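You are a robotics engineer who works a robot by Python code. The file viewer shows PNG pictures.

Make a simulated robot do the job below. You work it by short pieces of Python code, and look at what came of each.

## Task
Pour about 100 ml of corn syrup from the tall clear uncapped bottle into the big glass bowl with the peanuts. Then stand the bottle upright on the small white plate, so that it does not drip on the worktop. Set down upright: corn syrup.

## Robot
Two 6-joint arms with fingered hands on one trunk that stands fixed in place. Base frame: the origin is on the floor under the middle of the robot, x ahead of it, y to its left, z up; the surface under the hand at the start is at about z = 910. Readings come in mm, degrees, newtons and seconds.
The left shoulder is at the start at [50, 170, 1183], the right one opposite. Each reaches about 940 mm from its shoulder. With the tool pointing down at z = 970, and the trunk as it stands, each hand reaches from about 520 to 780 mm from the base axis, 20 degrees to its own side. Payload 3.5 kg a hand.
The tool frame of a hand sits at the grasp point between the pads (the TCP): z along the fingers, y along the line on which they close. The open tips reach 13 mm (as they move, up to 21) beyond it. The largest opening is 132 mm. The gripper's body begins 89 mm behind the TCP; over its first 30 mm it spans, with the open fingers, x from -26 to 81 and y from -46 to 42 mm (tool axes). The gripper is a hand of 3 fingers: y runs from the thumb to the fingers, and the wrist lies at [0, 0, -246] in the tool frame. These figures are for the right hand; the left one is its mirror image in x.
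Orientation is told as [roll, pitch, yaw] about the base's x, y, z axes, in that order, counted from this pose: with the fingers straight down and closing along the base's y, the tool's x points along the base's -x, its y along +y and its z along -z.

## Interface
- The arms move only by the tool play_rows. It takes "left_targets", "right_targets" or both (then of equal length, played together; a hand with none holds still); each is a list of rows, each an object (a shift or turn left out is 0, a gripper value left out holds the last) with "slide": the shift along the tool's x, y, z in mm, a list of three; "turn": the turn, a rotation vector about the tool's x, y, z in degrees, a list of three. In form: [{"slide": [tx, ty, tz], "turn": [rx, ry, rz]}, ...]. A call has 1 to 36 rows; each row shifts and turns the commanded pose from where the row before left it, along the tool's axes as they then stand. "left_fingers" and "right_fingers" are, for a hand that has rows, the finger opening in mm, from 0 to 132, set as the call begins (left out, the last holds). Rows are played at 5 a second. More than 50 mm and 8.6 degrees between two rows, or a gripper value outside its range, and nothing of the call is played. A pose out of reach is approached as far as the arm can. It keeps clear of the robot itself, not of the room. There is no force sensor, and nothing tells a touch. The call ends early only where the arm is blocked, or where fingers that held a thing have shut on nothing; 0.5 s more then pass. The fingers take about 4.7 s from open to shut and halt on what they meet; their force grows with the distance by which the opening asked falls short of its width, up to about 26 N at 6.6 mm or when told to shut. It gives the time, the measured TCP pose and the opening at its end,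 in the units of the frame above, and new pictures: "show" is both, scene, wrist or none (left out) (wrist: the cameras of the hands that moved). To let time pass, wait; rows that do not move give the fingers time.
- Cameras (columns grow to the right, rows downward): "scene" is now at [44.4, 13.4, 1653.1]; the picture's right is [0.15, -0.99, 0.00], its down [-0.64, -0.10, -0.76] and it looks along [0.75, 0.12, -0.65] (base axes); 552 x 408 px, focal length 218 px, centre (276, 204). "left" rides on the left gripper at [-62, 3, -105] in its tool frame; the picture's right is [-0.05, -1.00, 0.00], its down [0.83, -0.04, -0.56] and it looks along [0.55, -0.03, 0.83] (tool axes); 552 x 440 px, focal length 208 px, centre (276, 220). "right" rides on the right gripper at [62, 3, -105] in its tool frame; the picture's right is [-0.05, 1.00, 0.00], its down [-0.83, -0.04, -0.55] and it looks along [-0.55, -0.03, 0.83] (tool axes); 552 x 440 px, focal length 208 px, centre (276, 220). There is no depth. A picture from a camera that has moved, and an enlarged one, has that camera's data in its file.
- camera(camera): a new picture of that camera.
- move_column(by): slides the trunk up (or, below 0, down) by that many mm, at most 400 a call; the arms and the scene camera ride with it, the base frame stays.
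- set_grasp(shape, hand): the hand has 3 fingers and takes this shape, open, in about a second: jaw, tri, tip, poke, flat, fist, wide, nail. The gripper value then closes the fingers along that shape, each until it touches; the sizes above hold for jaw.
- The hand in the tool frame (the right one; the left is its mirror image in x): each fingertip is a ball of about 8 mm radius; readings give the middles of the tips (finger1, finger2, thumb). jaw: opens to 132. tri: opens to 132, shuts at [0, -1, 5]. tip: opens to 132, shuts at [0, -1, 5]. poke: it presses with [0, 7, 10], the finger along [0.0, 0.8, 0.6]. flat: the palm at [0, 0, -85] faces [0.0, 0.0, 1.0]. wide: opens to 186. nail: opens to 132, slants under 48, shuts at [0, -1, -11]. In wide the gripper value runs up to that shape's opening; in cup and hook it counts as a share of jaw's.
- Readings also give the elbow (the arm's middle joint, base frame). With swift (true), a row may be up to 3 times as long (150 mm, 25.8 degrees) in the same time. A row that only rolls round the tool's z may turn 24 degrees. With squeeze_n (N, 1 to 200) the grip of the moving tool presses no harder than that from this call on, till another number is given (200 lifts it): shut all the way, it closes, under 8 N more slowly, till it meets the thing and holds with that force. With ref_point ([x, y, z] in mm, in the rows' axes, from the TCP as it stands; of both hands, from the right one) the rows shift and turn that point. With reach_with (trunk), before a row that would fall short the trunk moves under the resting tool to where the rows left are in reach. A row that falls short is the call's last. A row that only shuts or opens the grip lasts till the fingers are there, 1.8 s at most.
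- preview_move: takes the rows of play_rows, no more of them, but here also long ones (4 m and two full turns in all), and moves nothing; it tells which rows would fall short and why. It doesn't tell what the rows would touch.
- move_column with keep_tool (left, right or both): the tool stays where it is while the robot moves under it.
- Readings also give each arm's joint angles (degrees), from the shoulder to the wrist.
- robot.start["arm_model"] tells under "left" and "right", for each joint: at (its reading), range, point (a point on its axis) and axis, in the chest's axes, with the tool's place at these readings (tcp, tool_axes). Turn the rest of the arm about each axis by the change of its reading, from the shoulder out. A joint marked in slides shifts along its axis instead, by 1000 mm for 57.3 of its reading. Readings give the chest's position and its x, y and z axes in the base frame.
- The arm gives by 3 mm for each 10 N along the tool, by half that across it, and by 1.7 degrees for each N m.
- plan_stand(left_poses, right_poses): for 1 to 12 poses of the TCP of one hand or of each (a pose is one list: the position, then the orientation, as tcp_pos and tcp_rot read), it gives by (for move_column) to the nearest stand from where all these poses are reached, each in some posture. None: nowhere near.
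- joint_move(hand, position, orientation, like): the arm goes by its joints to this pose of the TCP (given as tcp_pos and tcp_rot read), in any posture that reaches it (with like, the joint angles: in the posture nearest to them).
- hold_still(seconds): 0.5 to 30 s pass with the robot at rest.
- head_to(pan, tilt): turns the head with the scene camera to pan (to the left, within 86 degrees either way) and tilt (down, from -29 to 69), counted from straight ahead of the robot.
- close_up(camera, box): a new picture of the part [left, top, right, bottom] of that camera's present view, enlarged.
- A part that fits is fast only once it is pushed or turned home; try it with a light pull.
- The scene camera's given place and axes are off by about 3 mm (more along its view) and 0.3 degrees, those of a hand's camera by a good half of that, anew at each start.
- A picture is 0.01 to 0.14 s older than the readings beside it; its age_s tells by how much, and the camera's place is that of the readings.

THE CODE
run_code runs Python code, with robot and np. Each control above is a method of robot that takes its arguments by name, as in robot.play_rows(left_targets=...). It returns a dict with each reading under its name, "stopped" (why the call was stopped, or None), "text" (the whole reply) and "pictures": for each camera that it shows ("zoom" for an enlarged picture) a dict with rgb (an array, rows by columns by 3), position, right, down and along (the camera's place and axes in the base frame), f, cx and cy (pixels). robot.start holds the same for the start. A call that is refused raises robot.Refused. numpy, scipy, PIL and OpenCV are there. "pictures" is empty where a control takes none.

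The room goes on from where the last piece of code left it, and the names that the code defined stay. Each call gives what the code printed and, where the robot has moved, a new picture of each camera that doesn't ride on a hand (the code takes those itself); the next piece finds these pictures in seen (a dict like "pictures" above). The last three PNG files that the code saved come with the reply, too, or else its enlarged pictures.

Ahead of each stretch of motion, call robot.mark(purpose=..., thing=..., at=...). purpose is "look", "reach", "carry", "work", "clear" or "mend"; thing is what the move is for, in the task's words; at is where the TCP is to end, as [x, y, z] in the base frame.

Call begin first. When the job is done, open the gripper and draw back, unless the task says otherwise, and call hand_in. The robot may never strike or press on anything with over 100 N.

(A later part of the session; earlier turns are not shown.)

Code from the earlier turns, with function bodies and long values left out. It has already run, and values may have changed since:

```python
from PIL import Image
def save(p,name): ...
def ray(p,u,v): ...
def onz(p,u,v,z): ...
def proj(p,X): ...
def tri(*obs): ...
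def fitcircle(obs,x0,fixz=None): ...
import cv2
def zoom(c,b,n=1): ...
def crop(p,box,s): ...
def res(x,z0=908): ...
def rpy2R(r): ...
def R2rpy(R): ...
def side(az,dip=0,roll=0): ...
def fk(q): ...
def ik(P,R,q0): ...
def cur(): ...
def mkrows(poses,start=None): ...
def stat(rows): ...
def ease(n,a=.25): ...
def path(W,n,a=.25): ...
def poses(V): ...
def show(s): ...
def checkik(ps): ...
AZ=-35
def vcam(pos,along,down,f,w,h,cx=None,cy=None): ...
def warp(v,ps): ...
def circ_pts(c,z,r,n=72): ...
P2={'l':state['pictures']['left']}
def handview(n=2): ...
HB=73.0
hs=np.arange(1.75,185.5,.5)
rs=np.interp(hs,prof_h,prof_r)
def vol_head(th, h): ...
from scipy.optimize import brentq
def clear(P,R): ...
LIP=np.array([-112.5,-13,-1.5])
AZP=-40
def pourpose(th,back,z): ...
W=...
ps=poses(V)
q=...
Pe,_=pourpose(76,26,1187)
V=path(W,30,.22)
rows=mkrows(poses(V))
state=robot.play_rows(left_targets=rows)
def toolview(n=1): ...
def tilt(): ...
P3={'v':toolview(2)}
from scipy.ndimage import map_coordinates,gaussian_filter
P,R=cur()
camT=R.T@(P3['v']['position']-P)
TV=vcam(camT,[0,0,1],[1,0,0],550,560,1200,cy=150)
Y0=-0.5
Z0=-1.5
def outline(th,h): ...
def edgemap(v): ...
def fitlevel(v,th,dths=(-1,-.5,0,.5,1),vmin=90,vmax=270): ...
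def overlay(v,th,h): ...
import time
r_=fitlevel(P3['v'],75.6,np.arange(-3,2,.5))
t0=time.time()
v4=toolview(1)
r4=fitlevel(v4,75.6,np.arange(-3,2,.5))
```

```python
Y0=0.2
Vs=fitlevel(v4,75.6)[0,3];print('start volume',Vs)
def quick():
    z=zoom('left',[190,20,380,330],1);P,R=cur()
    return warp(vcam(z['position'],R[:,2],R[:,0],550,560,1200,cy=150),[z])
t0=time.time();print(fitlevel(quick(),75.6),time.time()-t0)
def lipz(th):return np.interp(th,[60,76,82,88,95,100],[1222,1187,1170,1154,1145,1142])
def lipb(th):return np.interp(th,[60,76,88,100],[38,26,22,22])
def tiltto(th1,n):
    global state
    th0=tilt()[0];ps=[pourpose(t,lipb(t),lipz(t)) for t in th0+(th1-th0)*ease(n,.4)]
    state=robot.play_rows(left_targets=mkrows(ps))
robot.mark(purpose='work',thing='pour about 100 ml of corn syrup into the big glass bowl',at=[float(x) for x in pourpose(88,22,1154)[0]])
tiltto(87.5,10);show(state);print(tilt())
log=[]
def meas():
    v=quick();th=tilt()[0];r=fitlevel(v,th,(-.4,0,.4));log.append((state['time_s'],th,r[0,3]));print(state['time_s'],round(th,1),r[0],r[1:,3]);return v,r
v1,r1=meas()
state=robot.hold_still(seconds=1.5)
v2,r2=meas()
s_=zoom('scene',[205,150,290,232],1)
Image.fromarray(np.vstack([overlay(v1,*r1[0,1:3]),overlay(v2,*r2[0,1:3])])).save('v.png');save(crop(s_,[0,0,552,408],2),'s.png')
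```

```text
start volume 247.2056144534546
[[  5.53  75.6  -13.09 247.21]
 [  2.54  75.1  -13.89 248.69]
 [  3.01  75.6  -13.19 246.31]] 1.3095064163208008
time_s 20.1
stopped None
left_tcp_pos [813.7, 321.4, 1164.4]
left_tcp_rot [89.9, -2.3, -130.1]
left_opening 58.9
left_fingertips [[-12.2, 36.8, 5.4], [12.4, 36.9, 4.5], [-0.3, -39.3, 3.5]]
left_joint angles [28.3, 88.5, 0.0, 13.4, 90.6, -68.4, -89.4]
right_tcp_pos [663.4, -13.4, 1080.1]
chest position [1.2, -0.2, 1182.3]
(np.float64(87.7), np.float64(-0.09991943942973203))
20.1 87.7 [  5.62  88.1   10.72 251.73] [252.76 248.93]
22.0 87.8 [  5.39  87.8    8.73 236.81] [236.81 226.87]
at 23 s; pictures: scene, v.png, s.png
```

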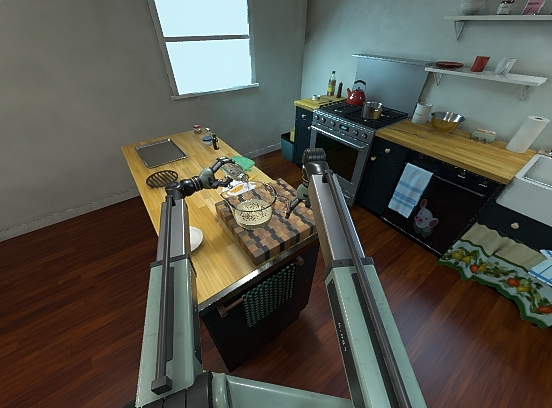

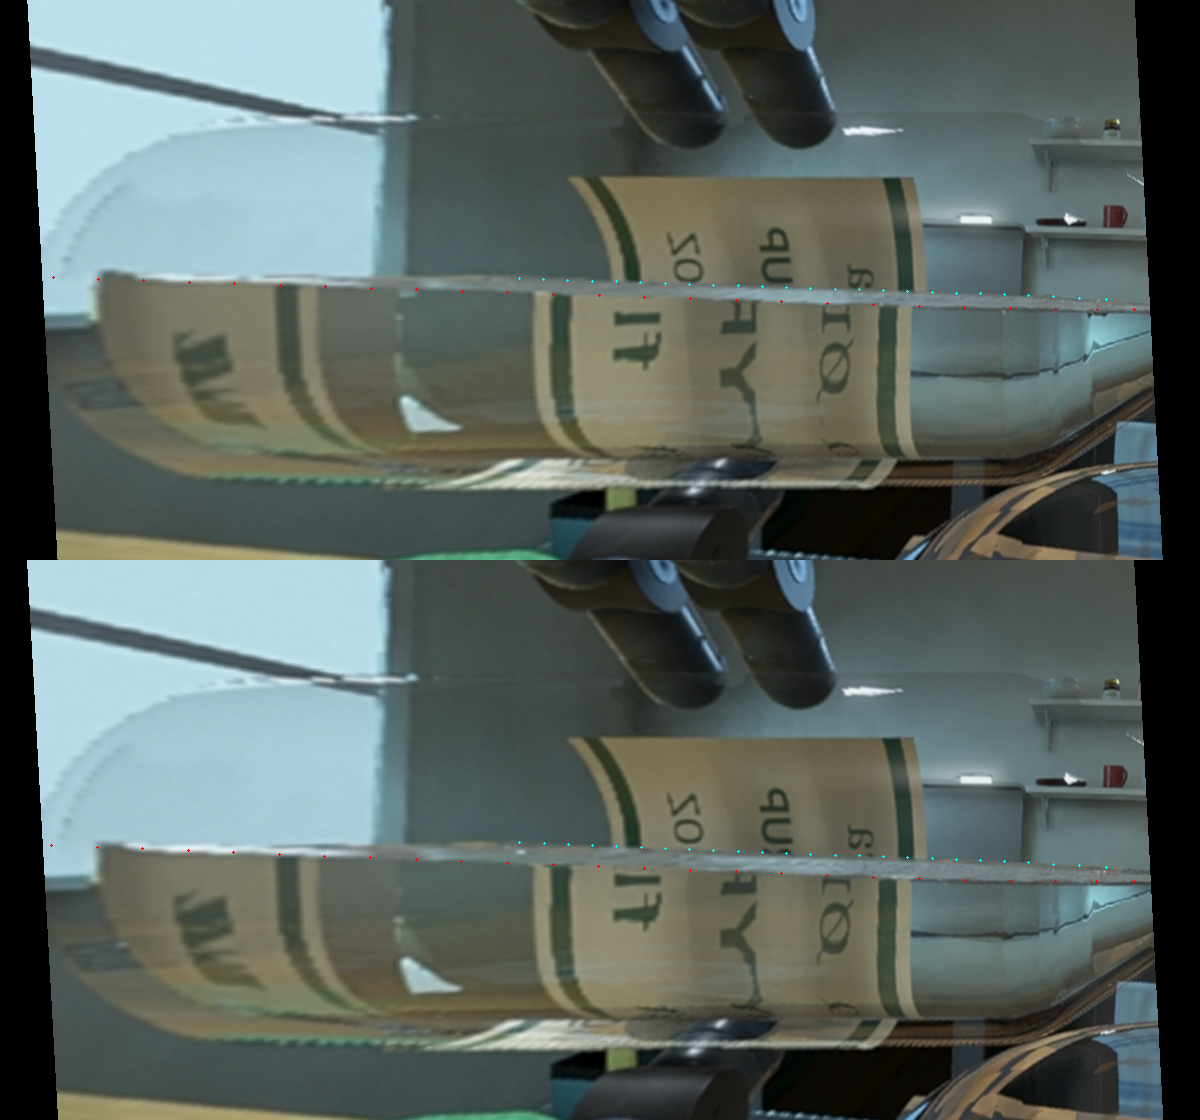

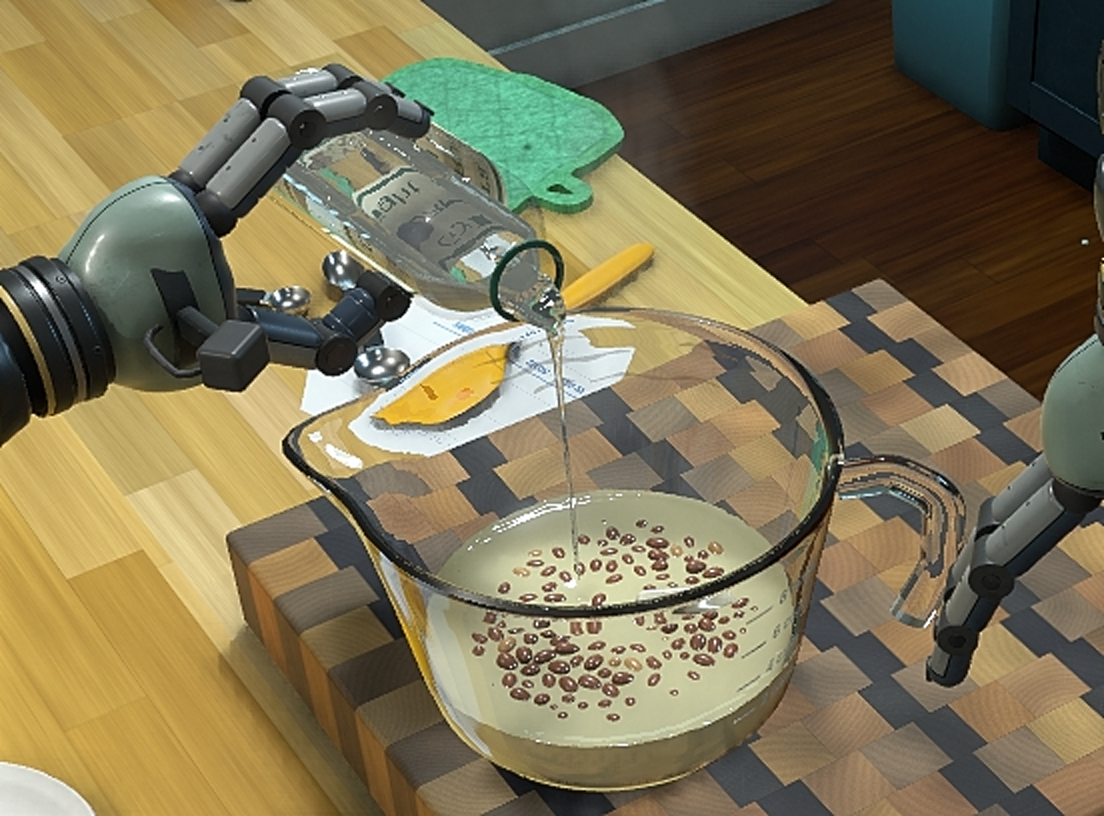

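```python
TARGET=151.5
frames=[]
def meas2():
    v=quick();th=tilt()[0];last=log[-1][2];dt=state['time_s']-log[-1][0]
    r=fitlevel(v,th,(0,),vmin=max(90,last-14*dt-4),vmax=last+2)
    log.append((state['time_s'],th,r[0,3]));frames.append((v,r));print(state['time_s'],round(th,1),r[0],r[1:,3]);return r[0,3]
tiltto(89,6)
for i in range(25):
    Vn=meas2()
    j=-3 if len(log)>4 else -2
    rate=max(2.,(log[j][2]-Vn)/(log[-1][0]-log[j][0]))
    left=(Vn-TARGET)/rate-0.9   # seconds until tipping back should begin
    if left<0.35:break
    if left<1.8:
        state=robot.hold_still(seconds=max(.5,left));break
    want=min(91.8,brentq(lambda t:vol_head(t,9)-(Vn-8),80,100))
    if want>tilt()[0]+.4 and left>3:tiltto(want,5)
    else:state=robot.hold_still(seconds=float(np.clip(left-1.8,.5,1.5)))
tiltto(76,6);show(state);print(tilt())
state=robot.hold_still(seconds=2.0)
v5=toolview(1);r5=fitlevel(v5,tilt()[0]);print(r5)
s_=zoom('scene',[205,150,290,232],1);save(crop(s_,[0,0,552,408],2),'s.png')
Image.fromarray(np.vstack([overlay(frames[-1][0],*frames[-1][1][0,1:3]),overlay(v5,*r5[0,1:3])])).save('v.png')
rb=zoom('right',[440,115,552,215],2);save(crop(rb,[0,0,552,440],2),'rb.png')
```

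```text
27.1 88.8 [  4.92  88.8    7.84 209.35] [214.44 206.29]
28.9 90.5 [  5.42  90.5    9.81 198.35] [198.35 197.34]
30.8 90.2 [  5.21  90.2    8.43 189.79] [190.8  187.77]
32.2 90.8 [  4.52  90.8    8.75 182.19] [184.21 178.17]
33.6 91.2 [  4.49  91.2    9.2  179.52] [181.53 176.5 ]
35.5 91.2 [  4.43  91.2    9.21 179.64] [180.64 176.62]
37.3 91.2 [  4.44  91.2    9.17 179.2 ] [181.21 177.19]
39.2 91.2 [  4.48  91.2    9.18 179.3 ] [180.31 176.29]
41.1 91.2 [  4.48  91.2    9.19 179.42] [180.42 176.4 ]
43.0 91.2 [  4.43  91.2    9.2  179.53] [180.54 176.52]
44.9 91.2 [  4.55  91.2    9.21 179.65] [180.66 176.64]
46.8 91.2 [  4.43  91.2    9.22 179.78] [180.79 176.76]
48.6 91.2 [  4.46  91.2    9.18 179.34] [181.36 176.33]
50.5 91.2 [  4.67  91.2    9.19 179.46] [180.46 177.45]
52.4 91.2 [  4.46  91.2    9.2  179.57] [180.58 177.56]
54.2 91.2 [  4.38  91.2    9.26 180.14] [181.14 177.12]
56.1 91.2 [  4.44  91.2    9.27 180.28] [181.28 177.26]
58.0 91.2 [  4.44  91.2    9.19 179.42] [181.43 177.41]
59.8 91.2 [  4.4   91.2    9.24 179.97] [180.98 176.96]
61.7 91.2 [  4.38  91.2    9.26 180.11] [181.12 177.09]
63.6 91.2 [  4.39  91.2    9.27 180.25] [181.26 177.23]
65.4 91.2 [  4.41  91.2    9.23 179.83] [181.84 176.81]
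67.3 91.2 [  4.46  91.2    9.24 179.96] [180.97 177.95]
69.2 91.2 [  4.5   91.2    9.25 180.09] [181.1  177.08]
71.1 91.2 [  4.42  91.2    9.27 180.23] [181.24 177.22]
time_s 74.6
stopped None
left_tcp_pos [816.1, 324.6, 1172.0]
left_tcp_rot [89.7, -13.5, -129.7]
left_opening 58.9
left_fingertips [[-12.2, 36.8, 5.4], [12.4, 36.9, 4.5], [-0.3, -39.3, 3.5]]
left_joint angles [28.3, 89.2, 0.0, 13.4, 90.1, -67.9, -77.4]
right_tcp_pos [663.3, -13.5, 1080.2]
chest position [1.1, -0.2, 1182.3]
(np.float64(76.5), np.float64(-0.2917109034796426))
[[  5.59  76.5  -18.83 180.94]
 [  2.68  76.5  -18.83 180.94]
 [  2.9   76.5  -18.83 180.94]]
at 79 s; pictures: scene, s.png, v.png, rb.png
```

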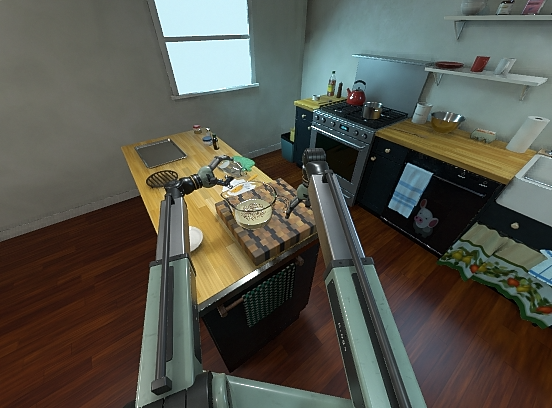

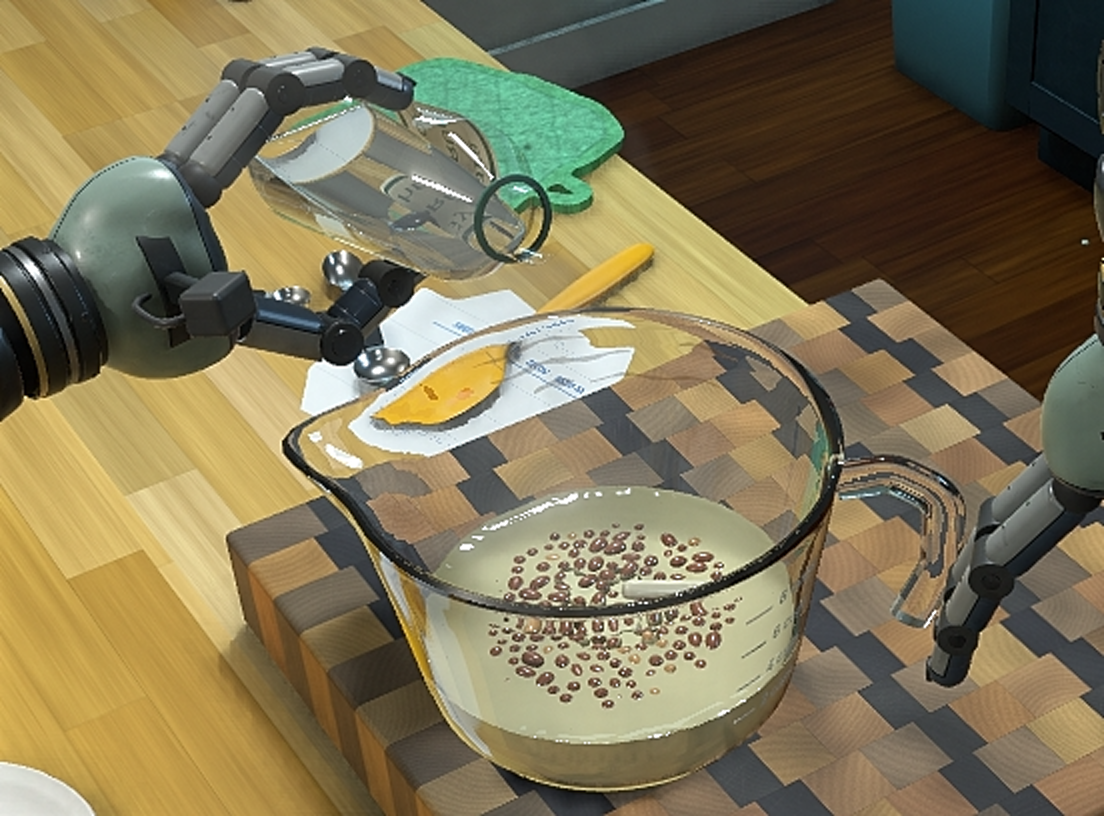

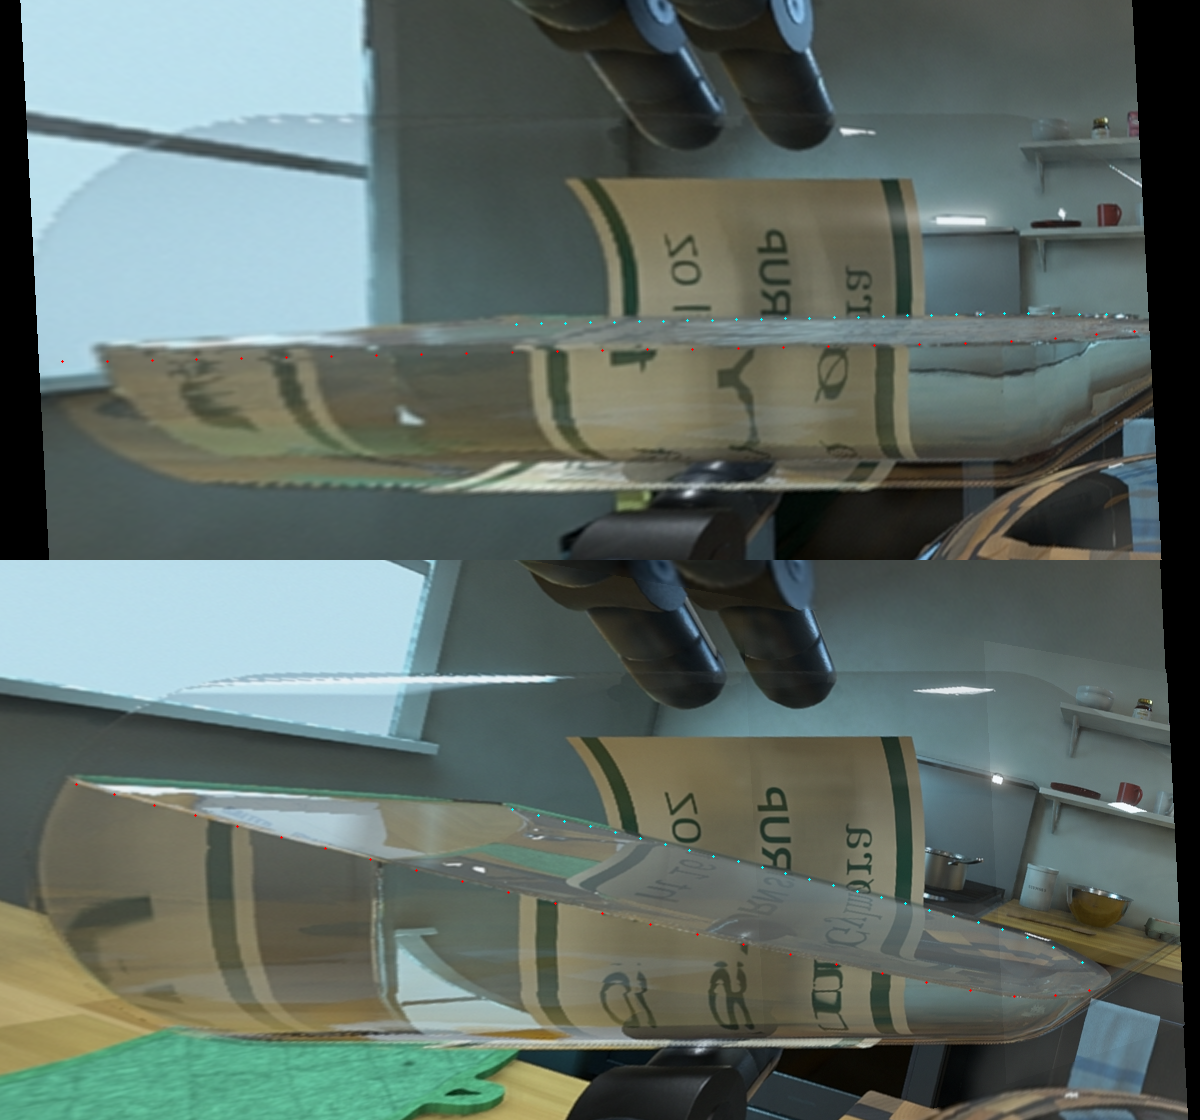

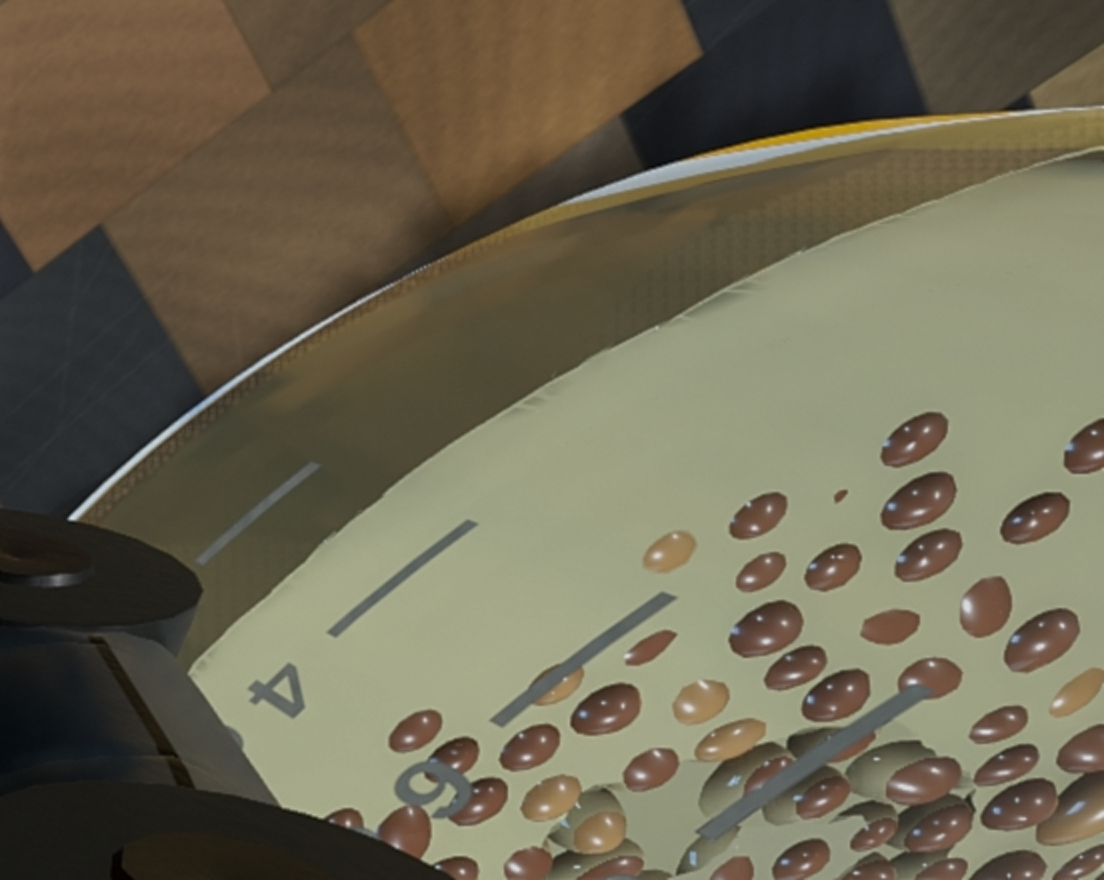

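```python
for i in (0,1,2,3,4,5,24):
    print(log[i+2],fitlevel(frames[i][0],log[i+2][1],np.arange(-2.5,1.1,.25),150,240)[0])
print(fitlevel(v1,87.7,np.arange(-2.5,1.1,.25),200,270)[0],fitlevel(v2,87.8,np.arange(-2.5,1.1,.25),200,270)[0])
v6=toolview(2);print(fitlevel(v6,tilt()[0],np.arange(-1,1.1,.25),150,220))
rb1=zoom('right',[440,115,552,215],3)
Image.fromarray(np.vstack([np.rot90(frames[i][0]['rgb'],-1)[150:450] for i in (0,1,3,24)])).save('v.png')
Image.fromarray(np.hstack([crop(x,[80,200,260,350],3)['rgb'] for x in (P3['rb'],rb1)])).save('rb.png')
```

```text
(27.1, np.float64(88.8), np.float64(209.34713484319835)) [  4.94  89.05   8.52 211.65]
(28.9, np.float64(90.5), np.float64(198.35278302338656)) [  5.49  90.75  10.41 199.94]
(30.8, np.float64(90.2), np.float64(189.7918419643016)) [  5.21  90.2    8.42 189.68]
(32.2, np.float64(90.8), np.float64(182.19336029977438)) [  5.29  90.05   8.04 188.63]
(33.6, np.float64(91.2), np.float64(179.51709704193445)) [  5.32  90.2    8.22 187.65]
(35.5, np.float64(91.2), np.float64(179.63721606100307)) [  5.34  90.2    8.22 187.65]
(71.1, np.float64(91.2), np.float64(180.23299027099372)) [  5.21  90.2    8.22 187.65]
[  5.65  87.95  10.58 253.06] [  5.39  87.8    8.71 236.62]
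[[  5.59  76.5  -18.8  181.14]
 [  2.69  76.5  -18.8  181.14]
 [  2.9   76.25 -19.22 181.91]]
at 83 s; pictures: v.png, rb.png
```

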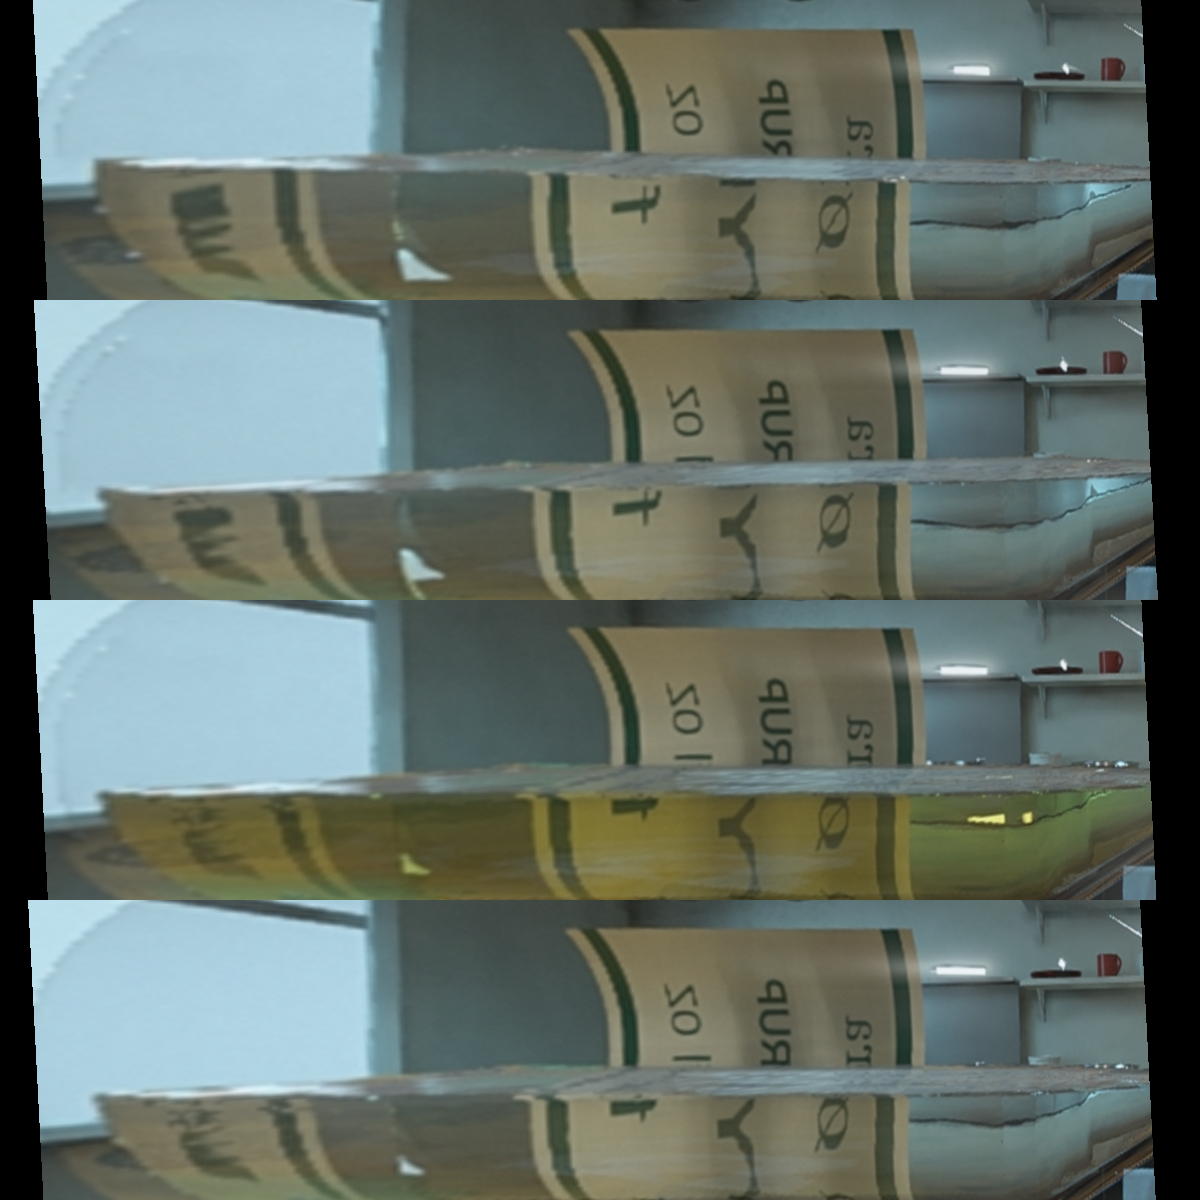

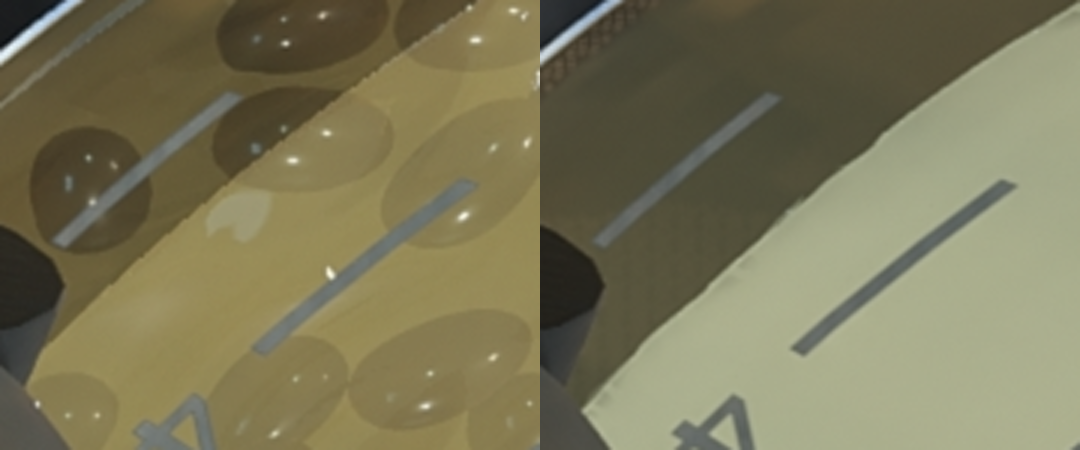

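```python
log=[];frames=[]
def meas3():
    v=quick();th=tilt()[0];last=log[-1][2] if log else 188
    r=fitlevel(v,th,(-1.2,-.8,-.4,0,.4),vmin=last-32,vmax=last+4)
    log.append((state['time_s'],th,r[0,3]));frames.append((v,r));print(state['time_s'],round(th,1),r[0],r[1:,3]);return r[0,3]
TARGET=153;done=False
robot.mark(purpose='work',thing='pour about 100 ml of corn syrup into the big glass bowl',at=[float(x) for x in pourpose(94,22,1146)[0]])
tiltto(93.5,8)
for i in range(14):
    Vn=meas3()
    rate=6. if len(log)<2 else max(0.,(log[max(-3,-len(log))][2]-Vn)/(log[-1][0]-log[max(-3,-len(log))][0]))
    left=(Vn-TARGET)/max(rate,2)-0.8
    if left<0.4:done=True;break
    if left<1.3:
        state=robot.hold_still(seconds=max(.5,left-.1));done=True;break
    if rate<4.5:
        if tilt()[0]>101:break
        tiltto(tilt()[0]+(1.5 if rate<2 else .8),3)
    else:state=robot.hold_still(seconds=.5)
if done:
    tiltto(76,6);state=robot.hold_still(seconds=2.0)
show(state);print(done,tilt())
v5=toolview(1) if done else quick();r5=fitlevel(v5,tilt()[0],vmax=200);print(r5)
s_=zoom('scene',[205,150,290,232],1);save(crop(s_,[0,0,552,408],2),'s.png')
Image.fromarray(np.vstack([overlay(frames[-1][0],*frames[-1][1][0,1:3]),overlay(v5,*r5[0,1:3])])).save('v.png')
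rb2=zoom('right',[440,115,552,215],1)
Image.fromarray(np.hstack([crop(x,[80,200,260,350],3)['rgb'] for x in (P3['rb'],rb2)])).save('rb.png')
```

```text
85.4 93.1 [  5.42  93.1   13.01 184.  ] [187.03 180.97]
86.3 93.0 [  5.06  93.    11.63 171.86] [172.86 162.87]
time_s 90.9
stopped None
left_tcp_pos [815.7, 321.5, 1174.2]
left_tcp_rot [89.9, -13.9, -129.9]
left_opening 58.9
left_fingertips [[-12.2, 36.8, 5.4], [12.4, 36.9, 4.5], [-0.3, -39.3, 3.5]]
left_joint angles [28.3, 89.4, 0.0, 13.4, 90.3, -68.2, -76.9]
right_tcp_pos [663.3, -13.5, 1080.2]
chest position [1.1, -0.2, 1182.3]
True (np.float64(76.1), np.float64(-0.09707164531371842))
[[  5.18  76.1  -23.3  150.22]
 [  2.49  76.1  -23.2  151.04]
 [  2.81  75.6  -23.59 156.22]]
at 93 s; pictures: scene, s.png, v.png, rb.png
```

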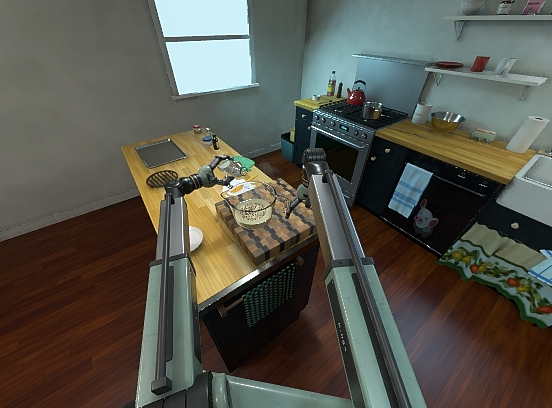

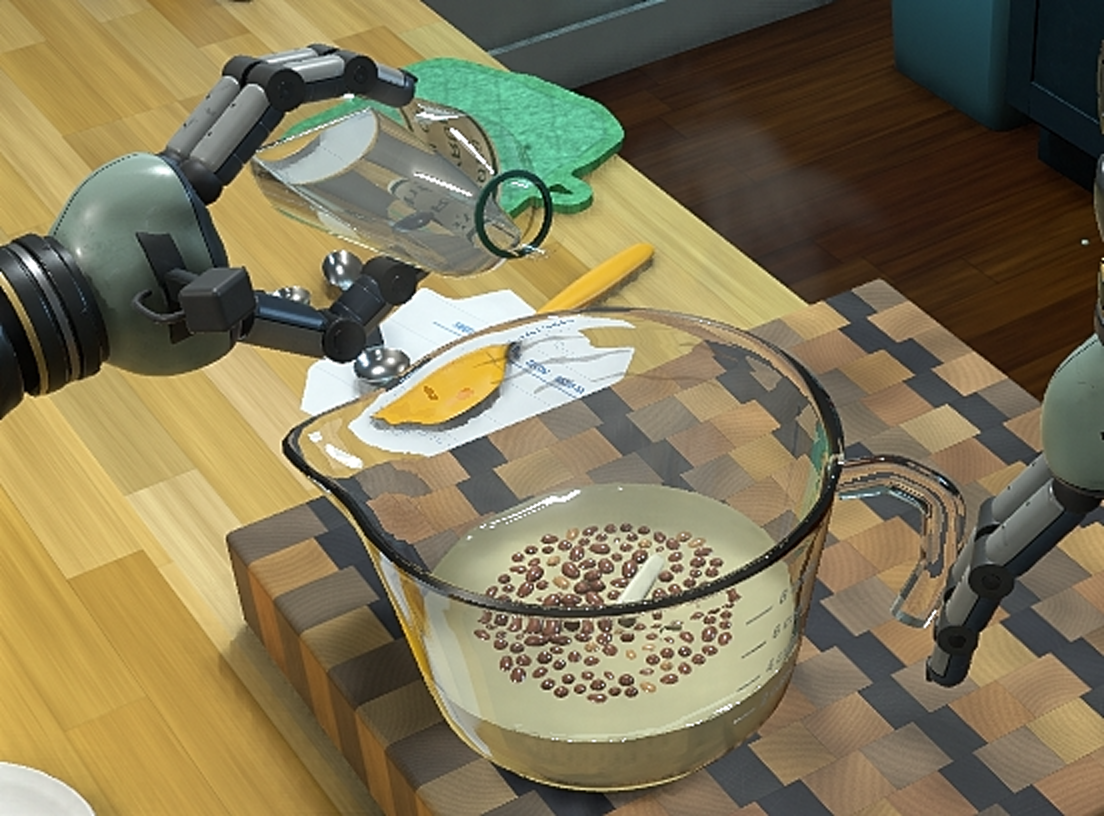

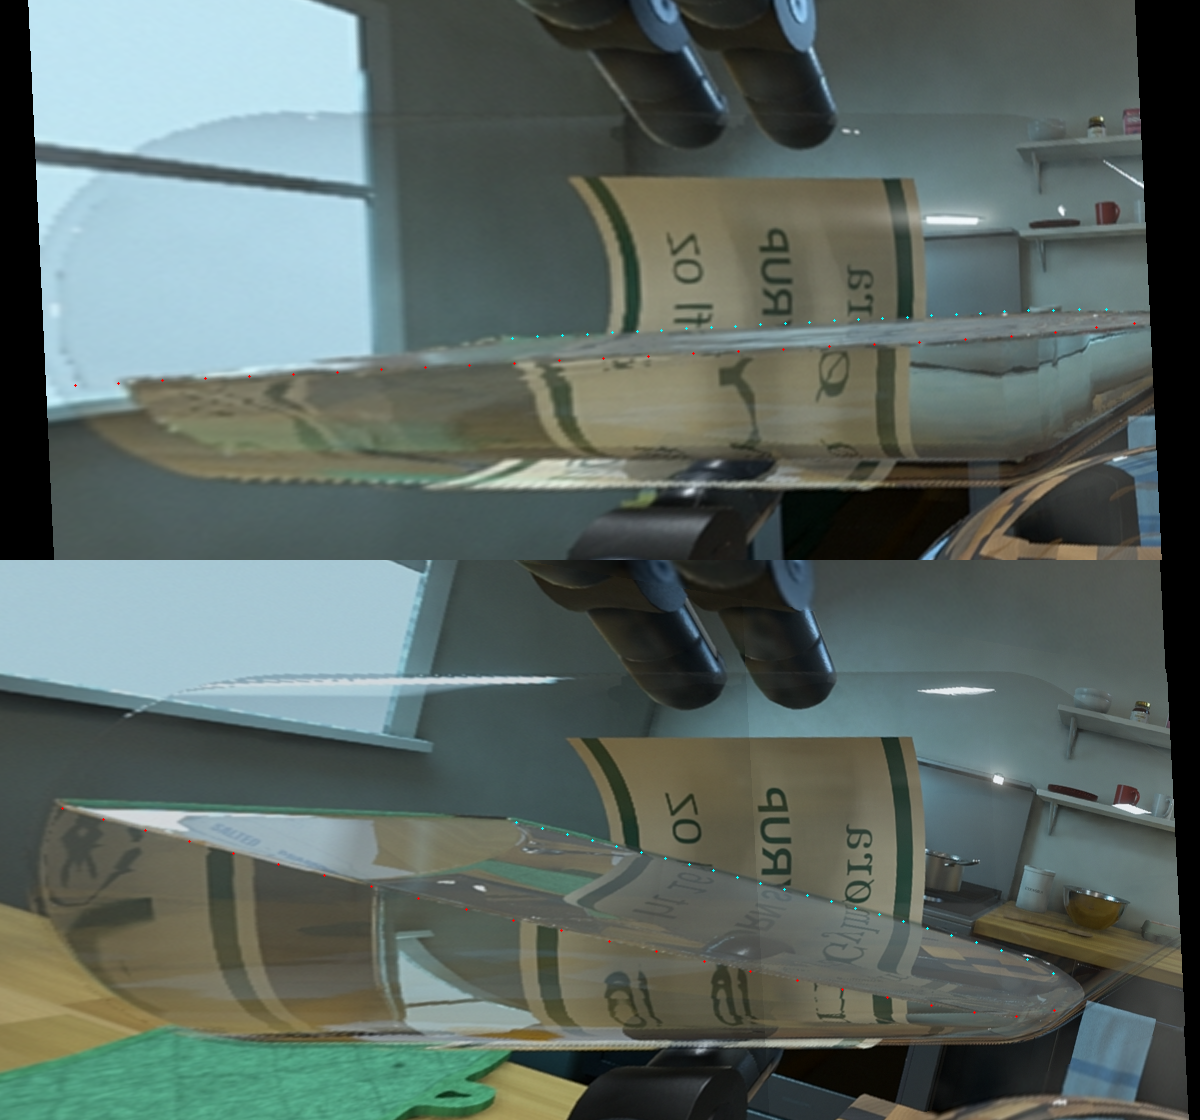

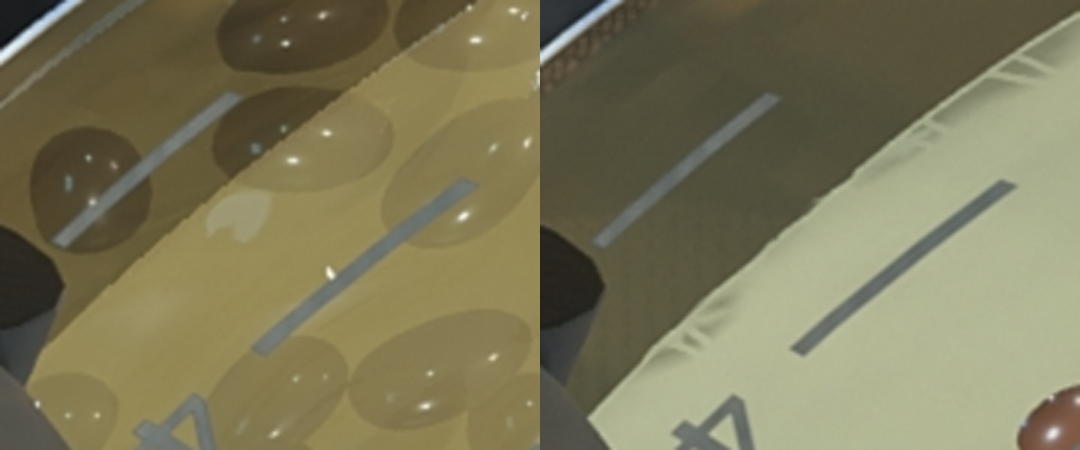

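```python
PL=np.array([589.5,496.0])
P,R=cur();th=tilt()[0]
Pp=np.r_[PL,0]+1.5*side(AZP)[:,2]
W=[[*P,AZP,0,th],[812,335,1200,AZP,0,52],[785,385,1210,AZP,0,20],[705,465,1185,AZP,0,0],[615,493,1100,AZP,0,0],[Pp[0]+1,Pp[1],1035,AZP,0,0],[Pp[0],Pp[1],999,AZP,0,0]]
V=path(W,28,.25);ps=poses(V);rows=mkrows(ps);stat(rows)
cl=np.array([clear(*x) for x in ps]);print(cl.min(0),cl.min(1))
pv=robot.preview_move(left_targets=rows)['text'];print(pv)
assert cl.min()>10 and pv.startswith('every')
robot.mark(purpose='carry',thing='bottle of corn syrup onto the small white plate',at=[float(Pp[0]),float(Pp[1]),991])
state=robot.play_rows(left_targets=rows);show(state);print(tilt())
P4={'v':toolview(2)}
Image.fromarray(np.hstack([P2['v']['rgb'],P4['v']['rgb']])).save('v.png')
P4['s']=crop(zoom('scene',[140,190,225,270],1),[0,0,552,408],2);save(P4['s'],'s.png')
P4['l']=robot.camera(camera='left')['pictures']['left'];save(crop(P4['l'],[0,0,552,440],2),'l.png')
```

```text
28 max step 29.683758583207332 6.554469895728532
[44.02 11.32 35.26 56.21] [ 11.49  11.32  12.77  16.78  23.34  30.41  37.51  45.53  53.97  62.16
  69.5   70.51  68.01  66.21  69.25  76.46  85.15  95.85 109.6  123.84
 136.23 144.91 152.19 156.61 159.08 161.77 163.98 164.81]
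every row is in reach
left fingertips at the last pose, as now bent (base frame): [[619.0, 522.0, 1009.0], [619.0, 522.0, 985.0], [570.0, 464.0, 997.0]]
time_s 102.2
stopped None
left_tcp_pos [590.6, 495.9, 998.6]
left_tcp_rot [105.7, -89.7, -145.4]
left_opening 58.9
left_fingertips [[-12.2, 36.8, 5.4], [12.4, 36.9, 4.5], [-0.3, -39.3, 3.5]]
left_joint angles [54.0, 72.9, 0.0, 11.7, 88.9, -93.6, -17.4]
right_tcp_pos [663.0, -13.2, 1080.4]
chest position [0.7, 0.1, 1182.3]
(np.float64(0.3000000000005263), np.float64(0.08117979002112351))
at 104 s; pictures: scene, v.png, s.png, l.png
```

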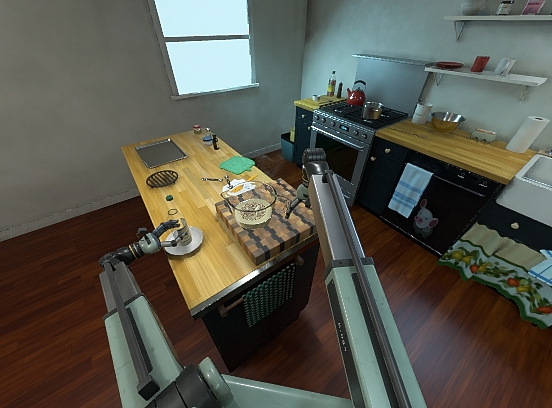

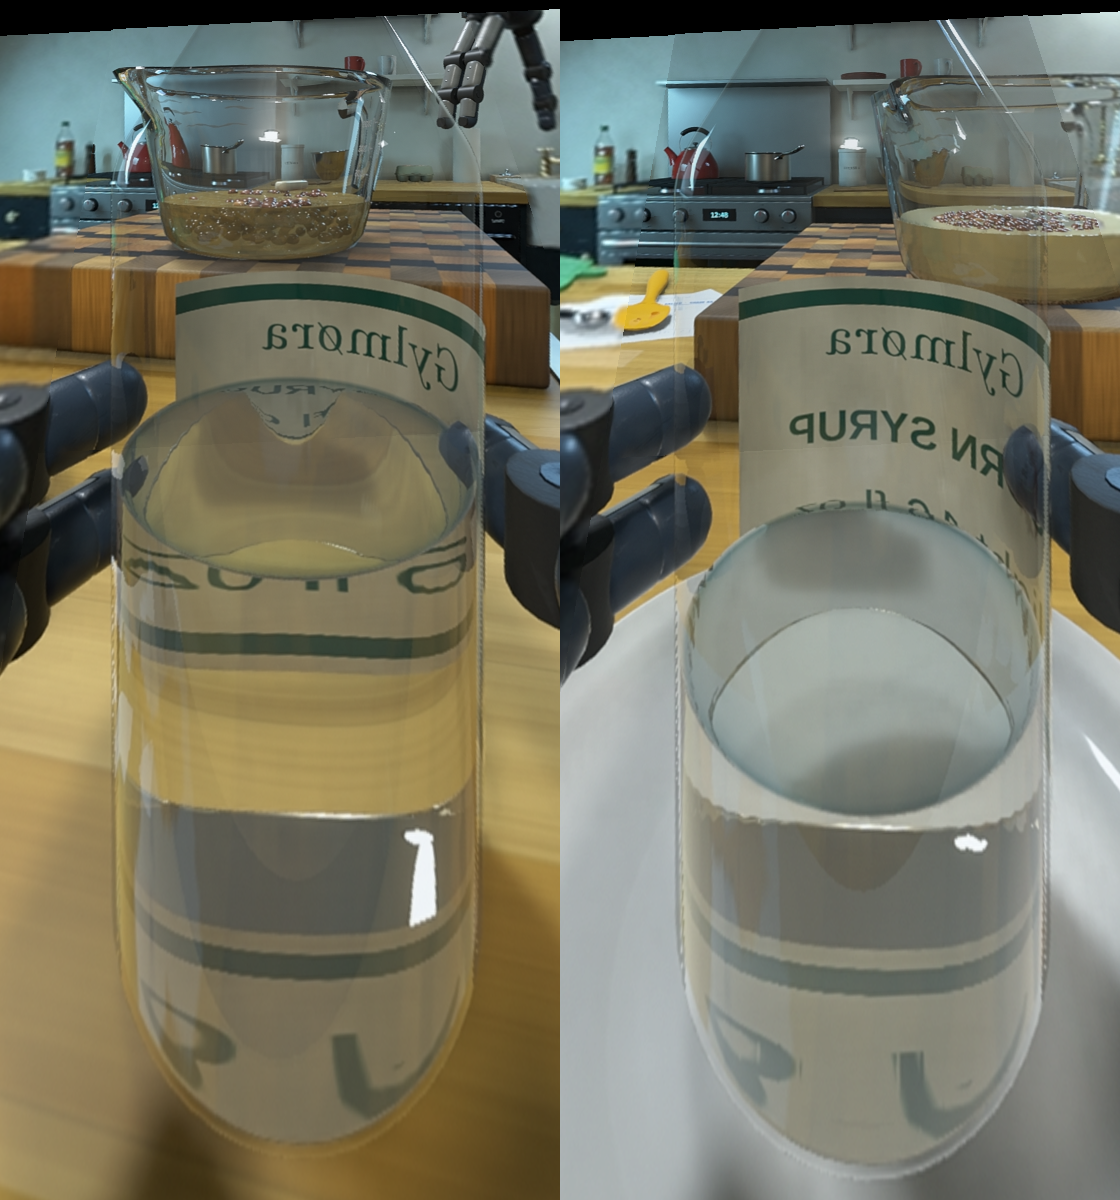

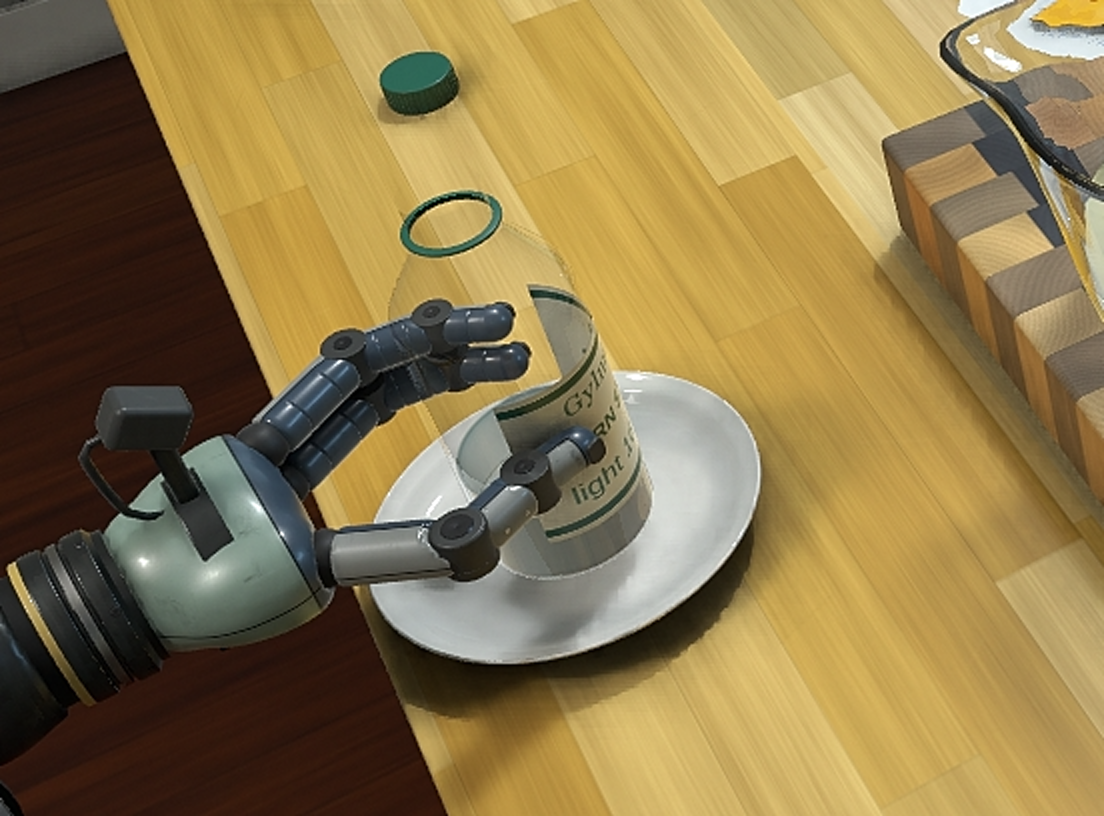

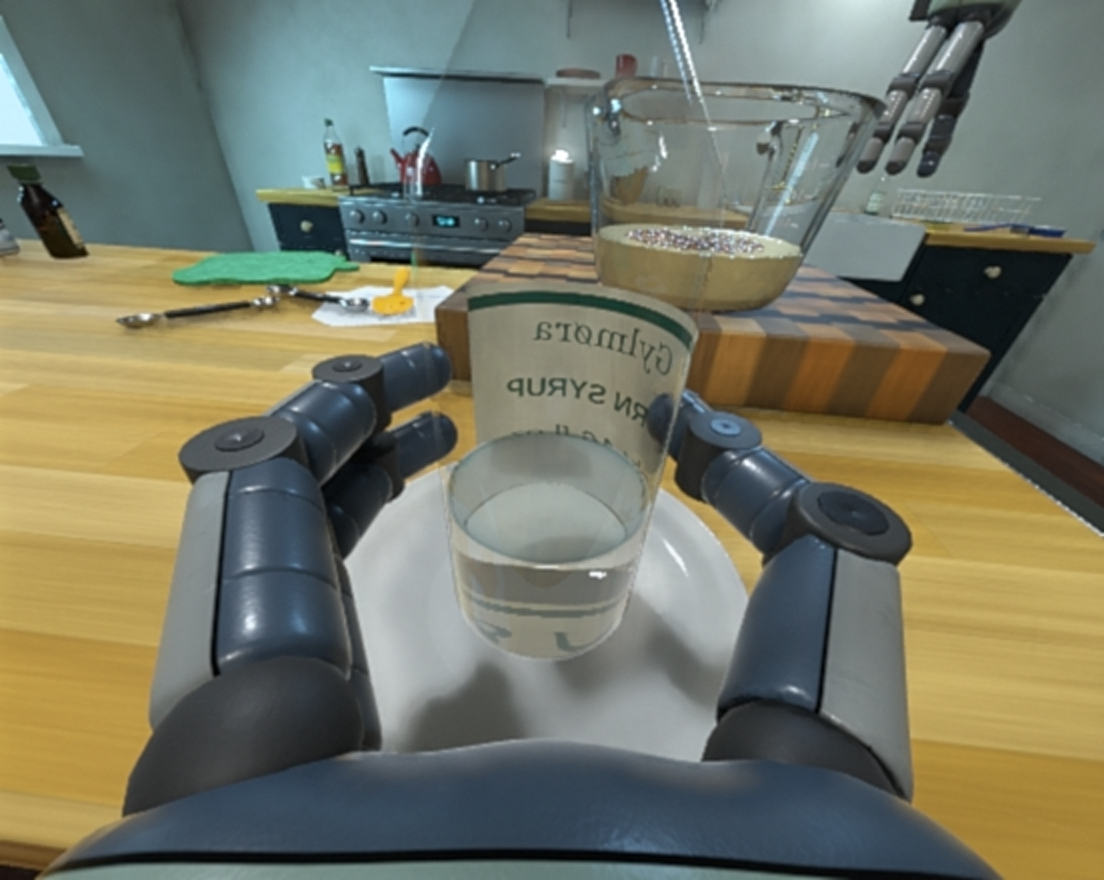

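```python
def lab():return zoom('left',[240,140,340,215],1)['rgb']
def shift(a,b):
    g=lambda x:cv2.cvtColor(x,cv2.COLOR_RGB2GRAY).astype(np.float32)[70:350,30:480]
    M=np.eye(2,3,dtype=np.float32);_,M=cv2.findTransformECC(g(a),g(b),M,cv2.MOTION_TRANSLATION);return M[:,2]
ref=lab()
P,R=cur()
rows=mkrows([(P+[0,0,-d],R) for d in (3,5.5,7,8)])
state=robot.play_rows(left_targets=rows);show(state);print(tilt(),shift(ref,lab()))
save(crop(zoom('scene',[150,205,215,265],1),[0,0,552,408],2),'s.png')
```

```text
time_s 108.9
stopped None
left_tcp_pos [591.5, 496.4, 991.1]
left_tcp_rot [113.8, -89.7, -153.6]
left_opening 58.9
left_fingertips [[-12.2, 36.8, 5.4], [12.4, 36.9, 4.5], [-0.3, -39.3, 3.5]]
left_joint angles [54.0, 72.2, 0.0, 11.9, 89.0, -93.6, -18.2]
right_tcp_pos [662.3, -12.4, 1079.4]
chest position [0.3, 1.5, 1182.5]
(np.float64(0.3000000000017412), np.float64(0.12106312581751491)) [ 0.59 -1.75]
at 109 s; pictures: scene, s.png
```

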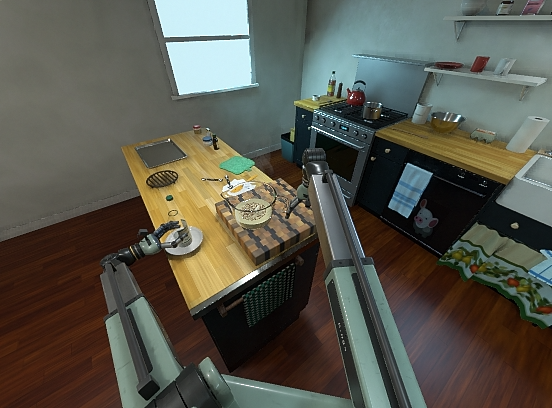

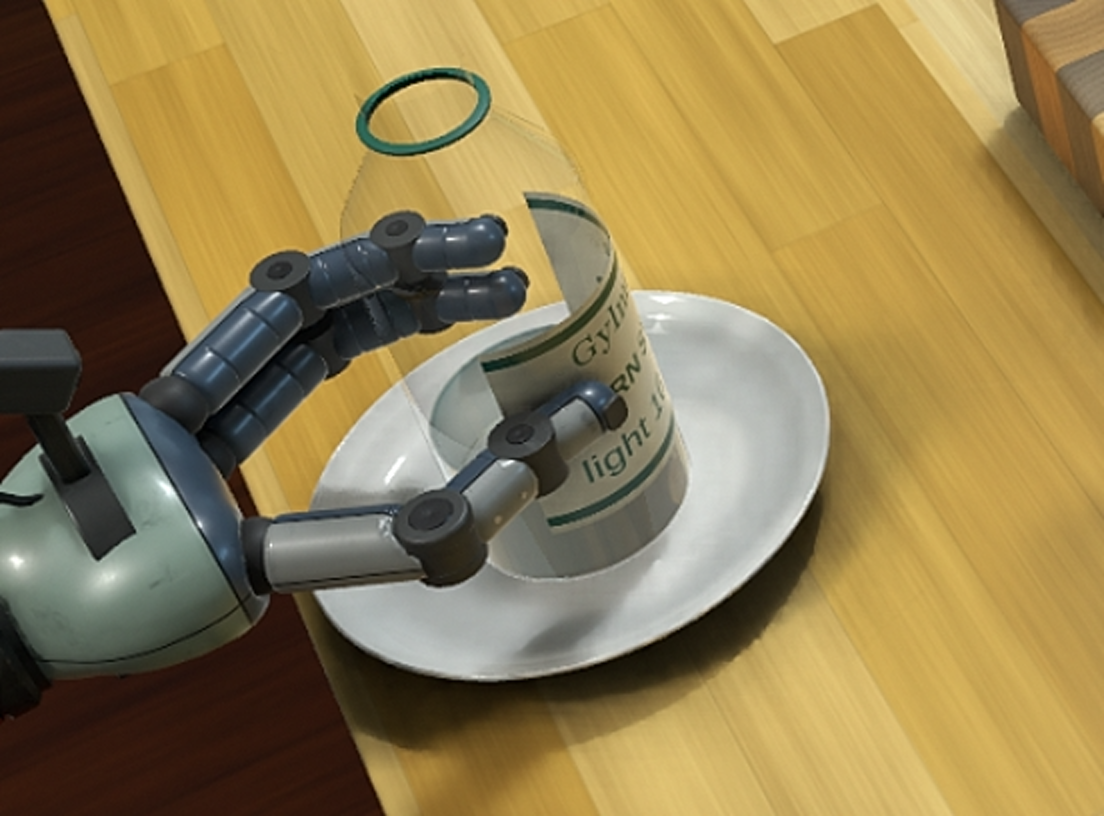

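```python
now=lab()
def shift2(a,b,box):
    x0,y0,x1,y1=box
    g=lambda x:cv2.cvtColor(x,cv2.COLOR_RGB2GRAY).astype(np.float32)[y0:y1,x0:x1]
    M=np.eye(2,3,dtype=np.float32);_,M=cv2.findTransformECC(g(a),g(b),M,cv2.MOTION_TRANSLATION);return M[:,2]
print(shift2(ref,now,(130,90,480,190)),shift2(ref,now,(60,250,430,350)))
Image.fromarray(np.hstack([ref,now])).save('v.png')
```

```text
[ 0.06 -1.68] [ 0.27 -1.13]
at 112 s; pictures: v.png
```

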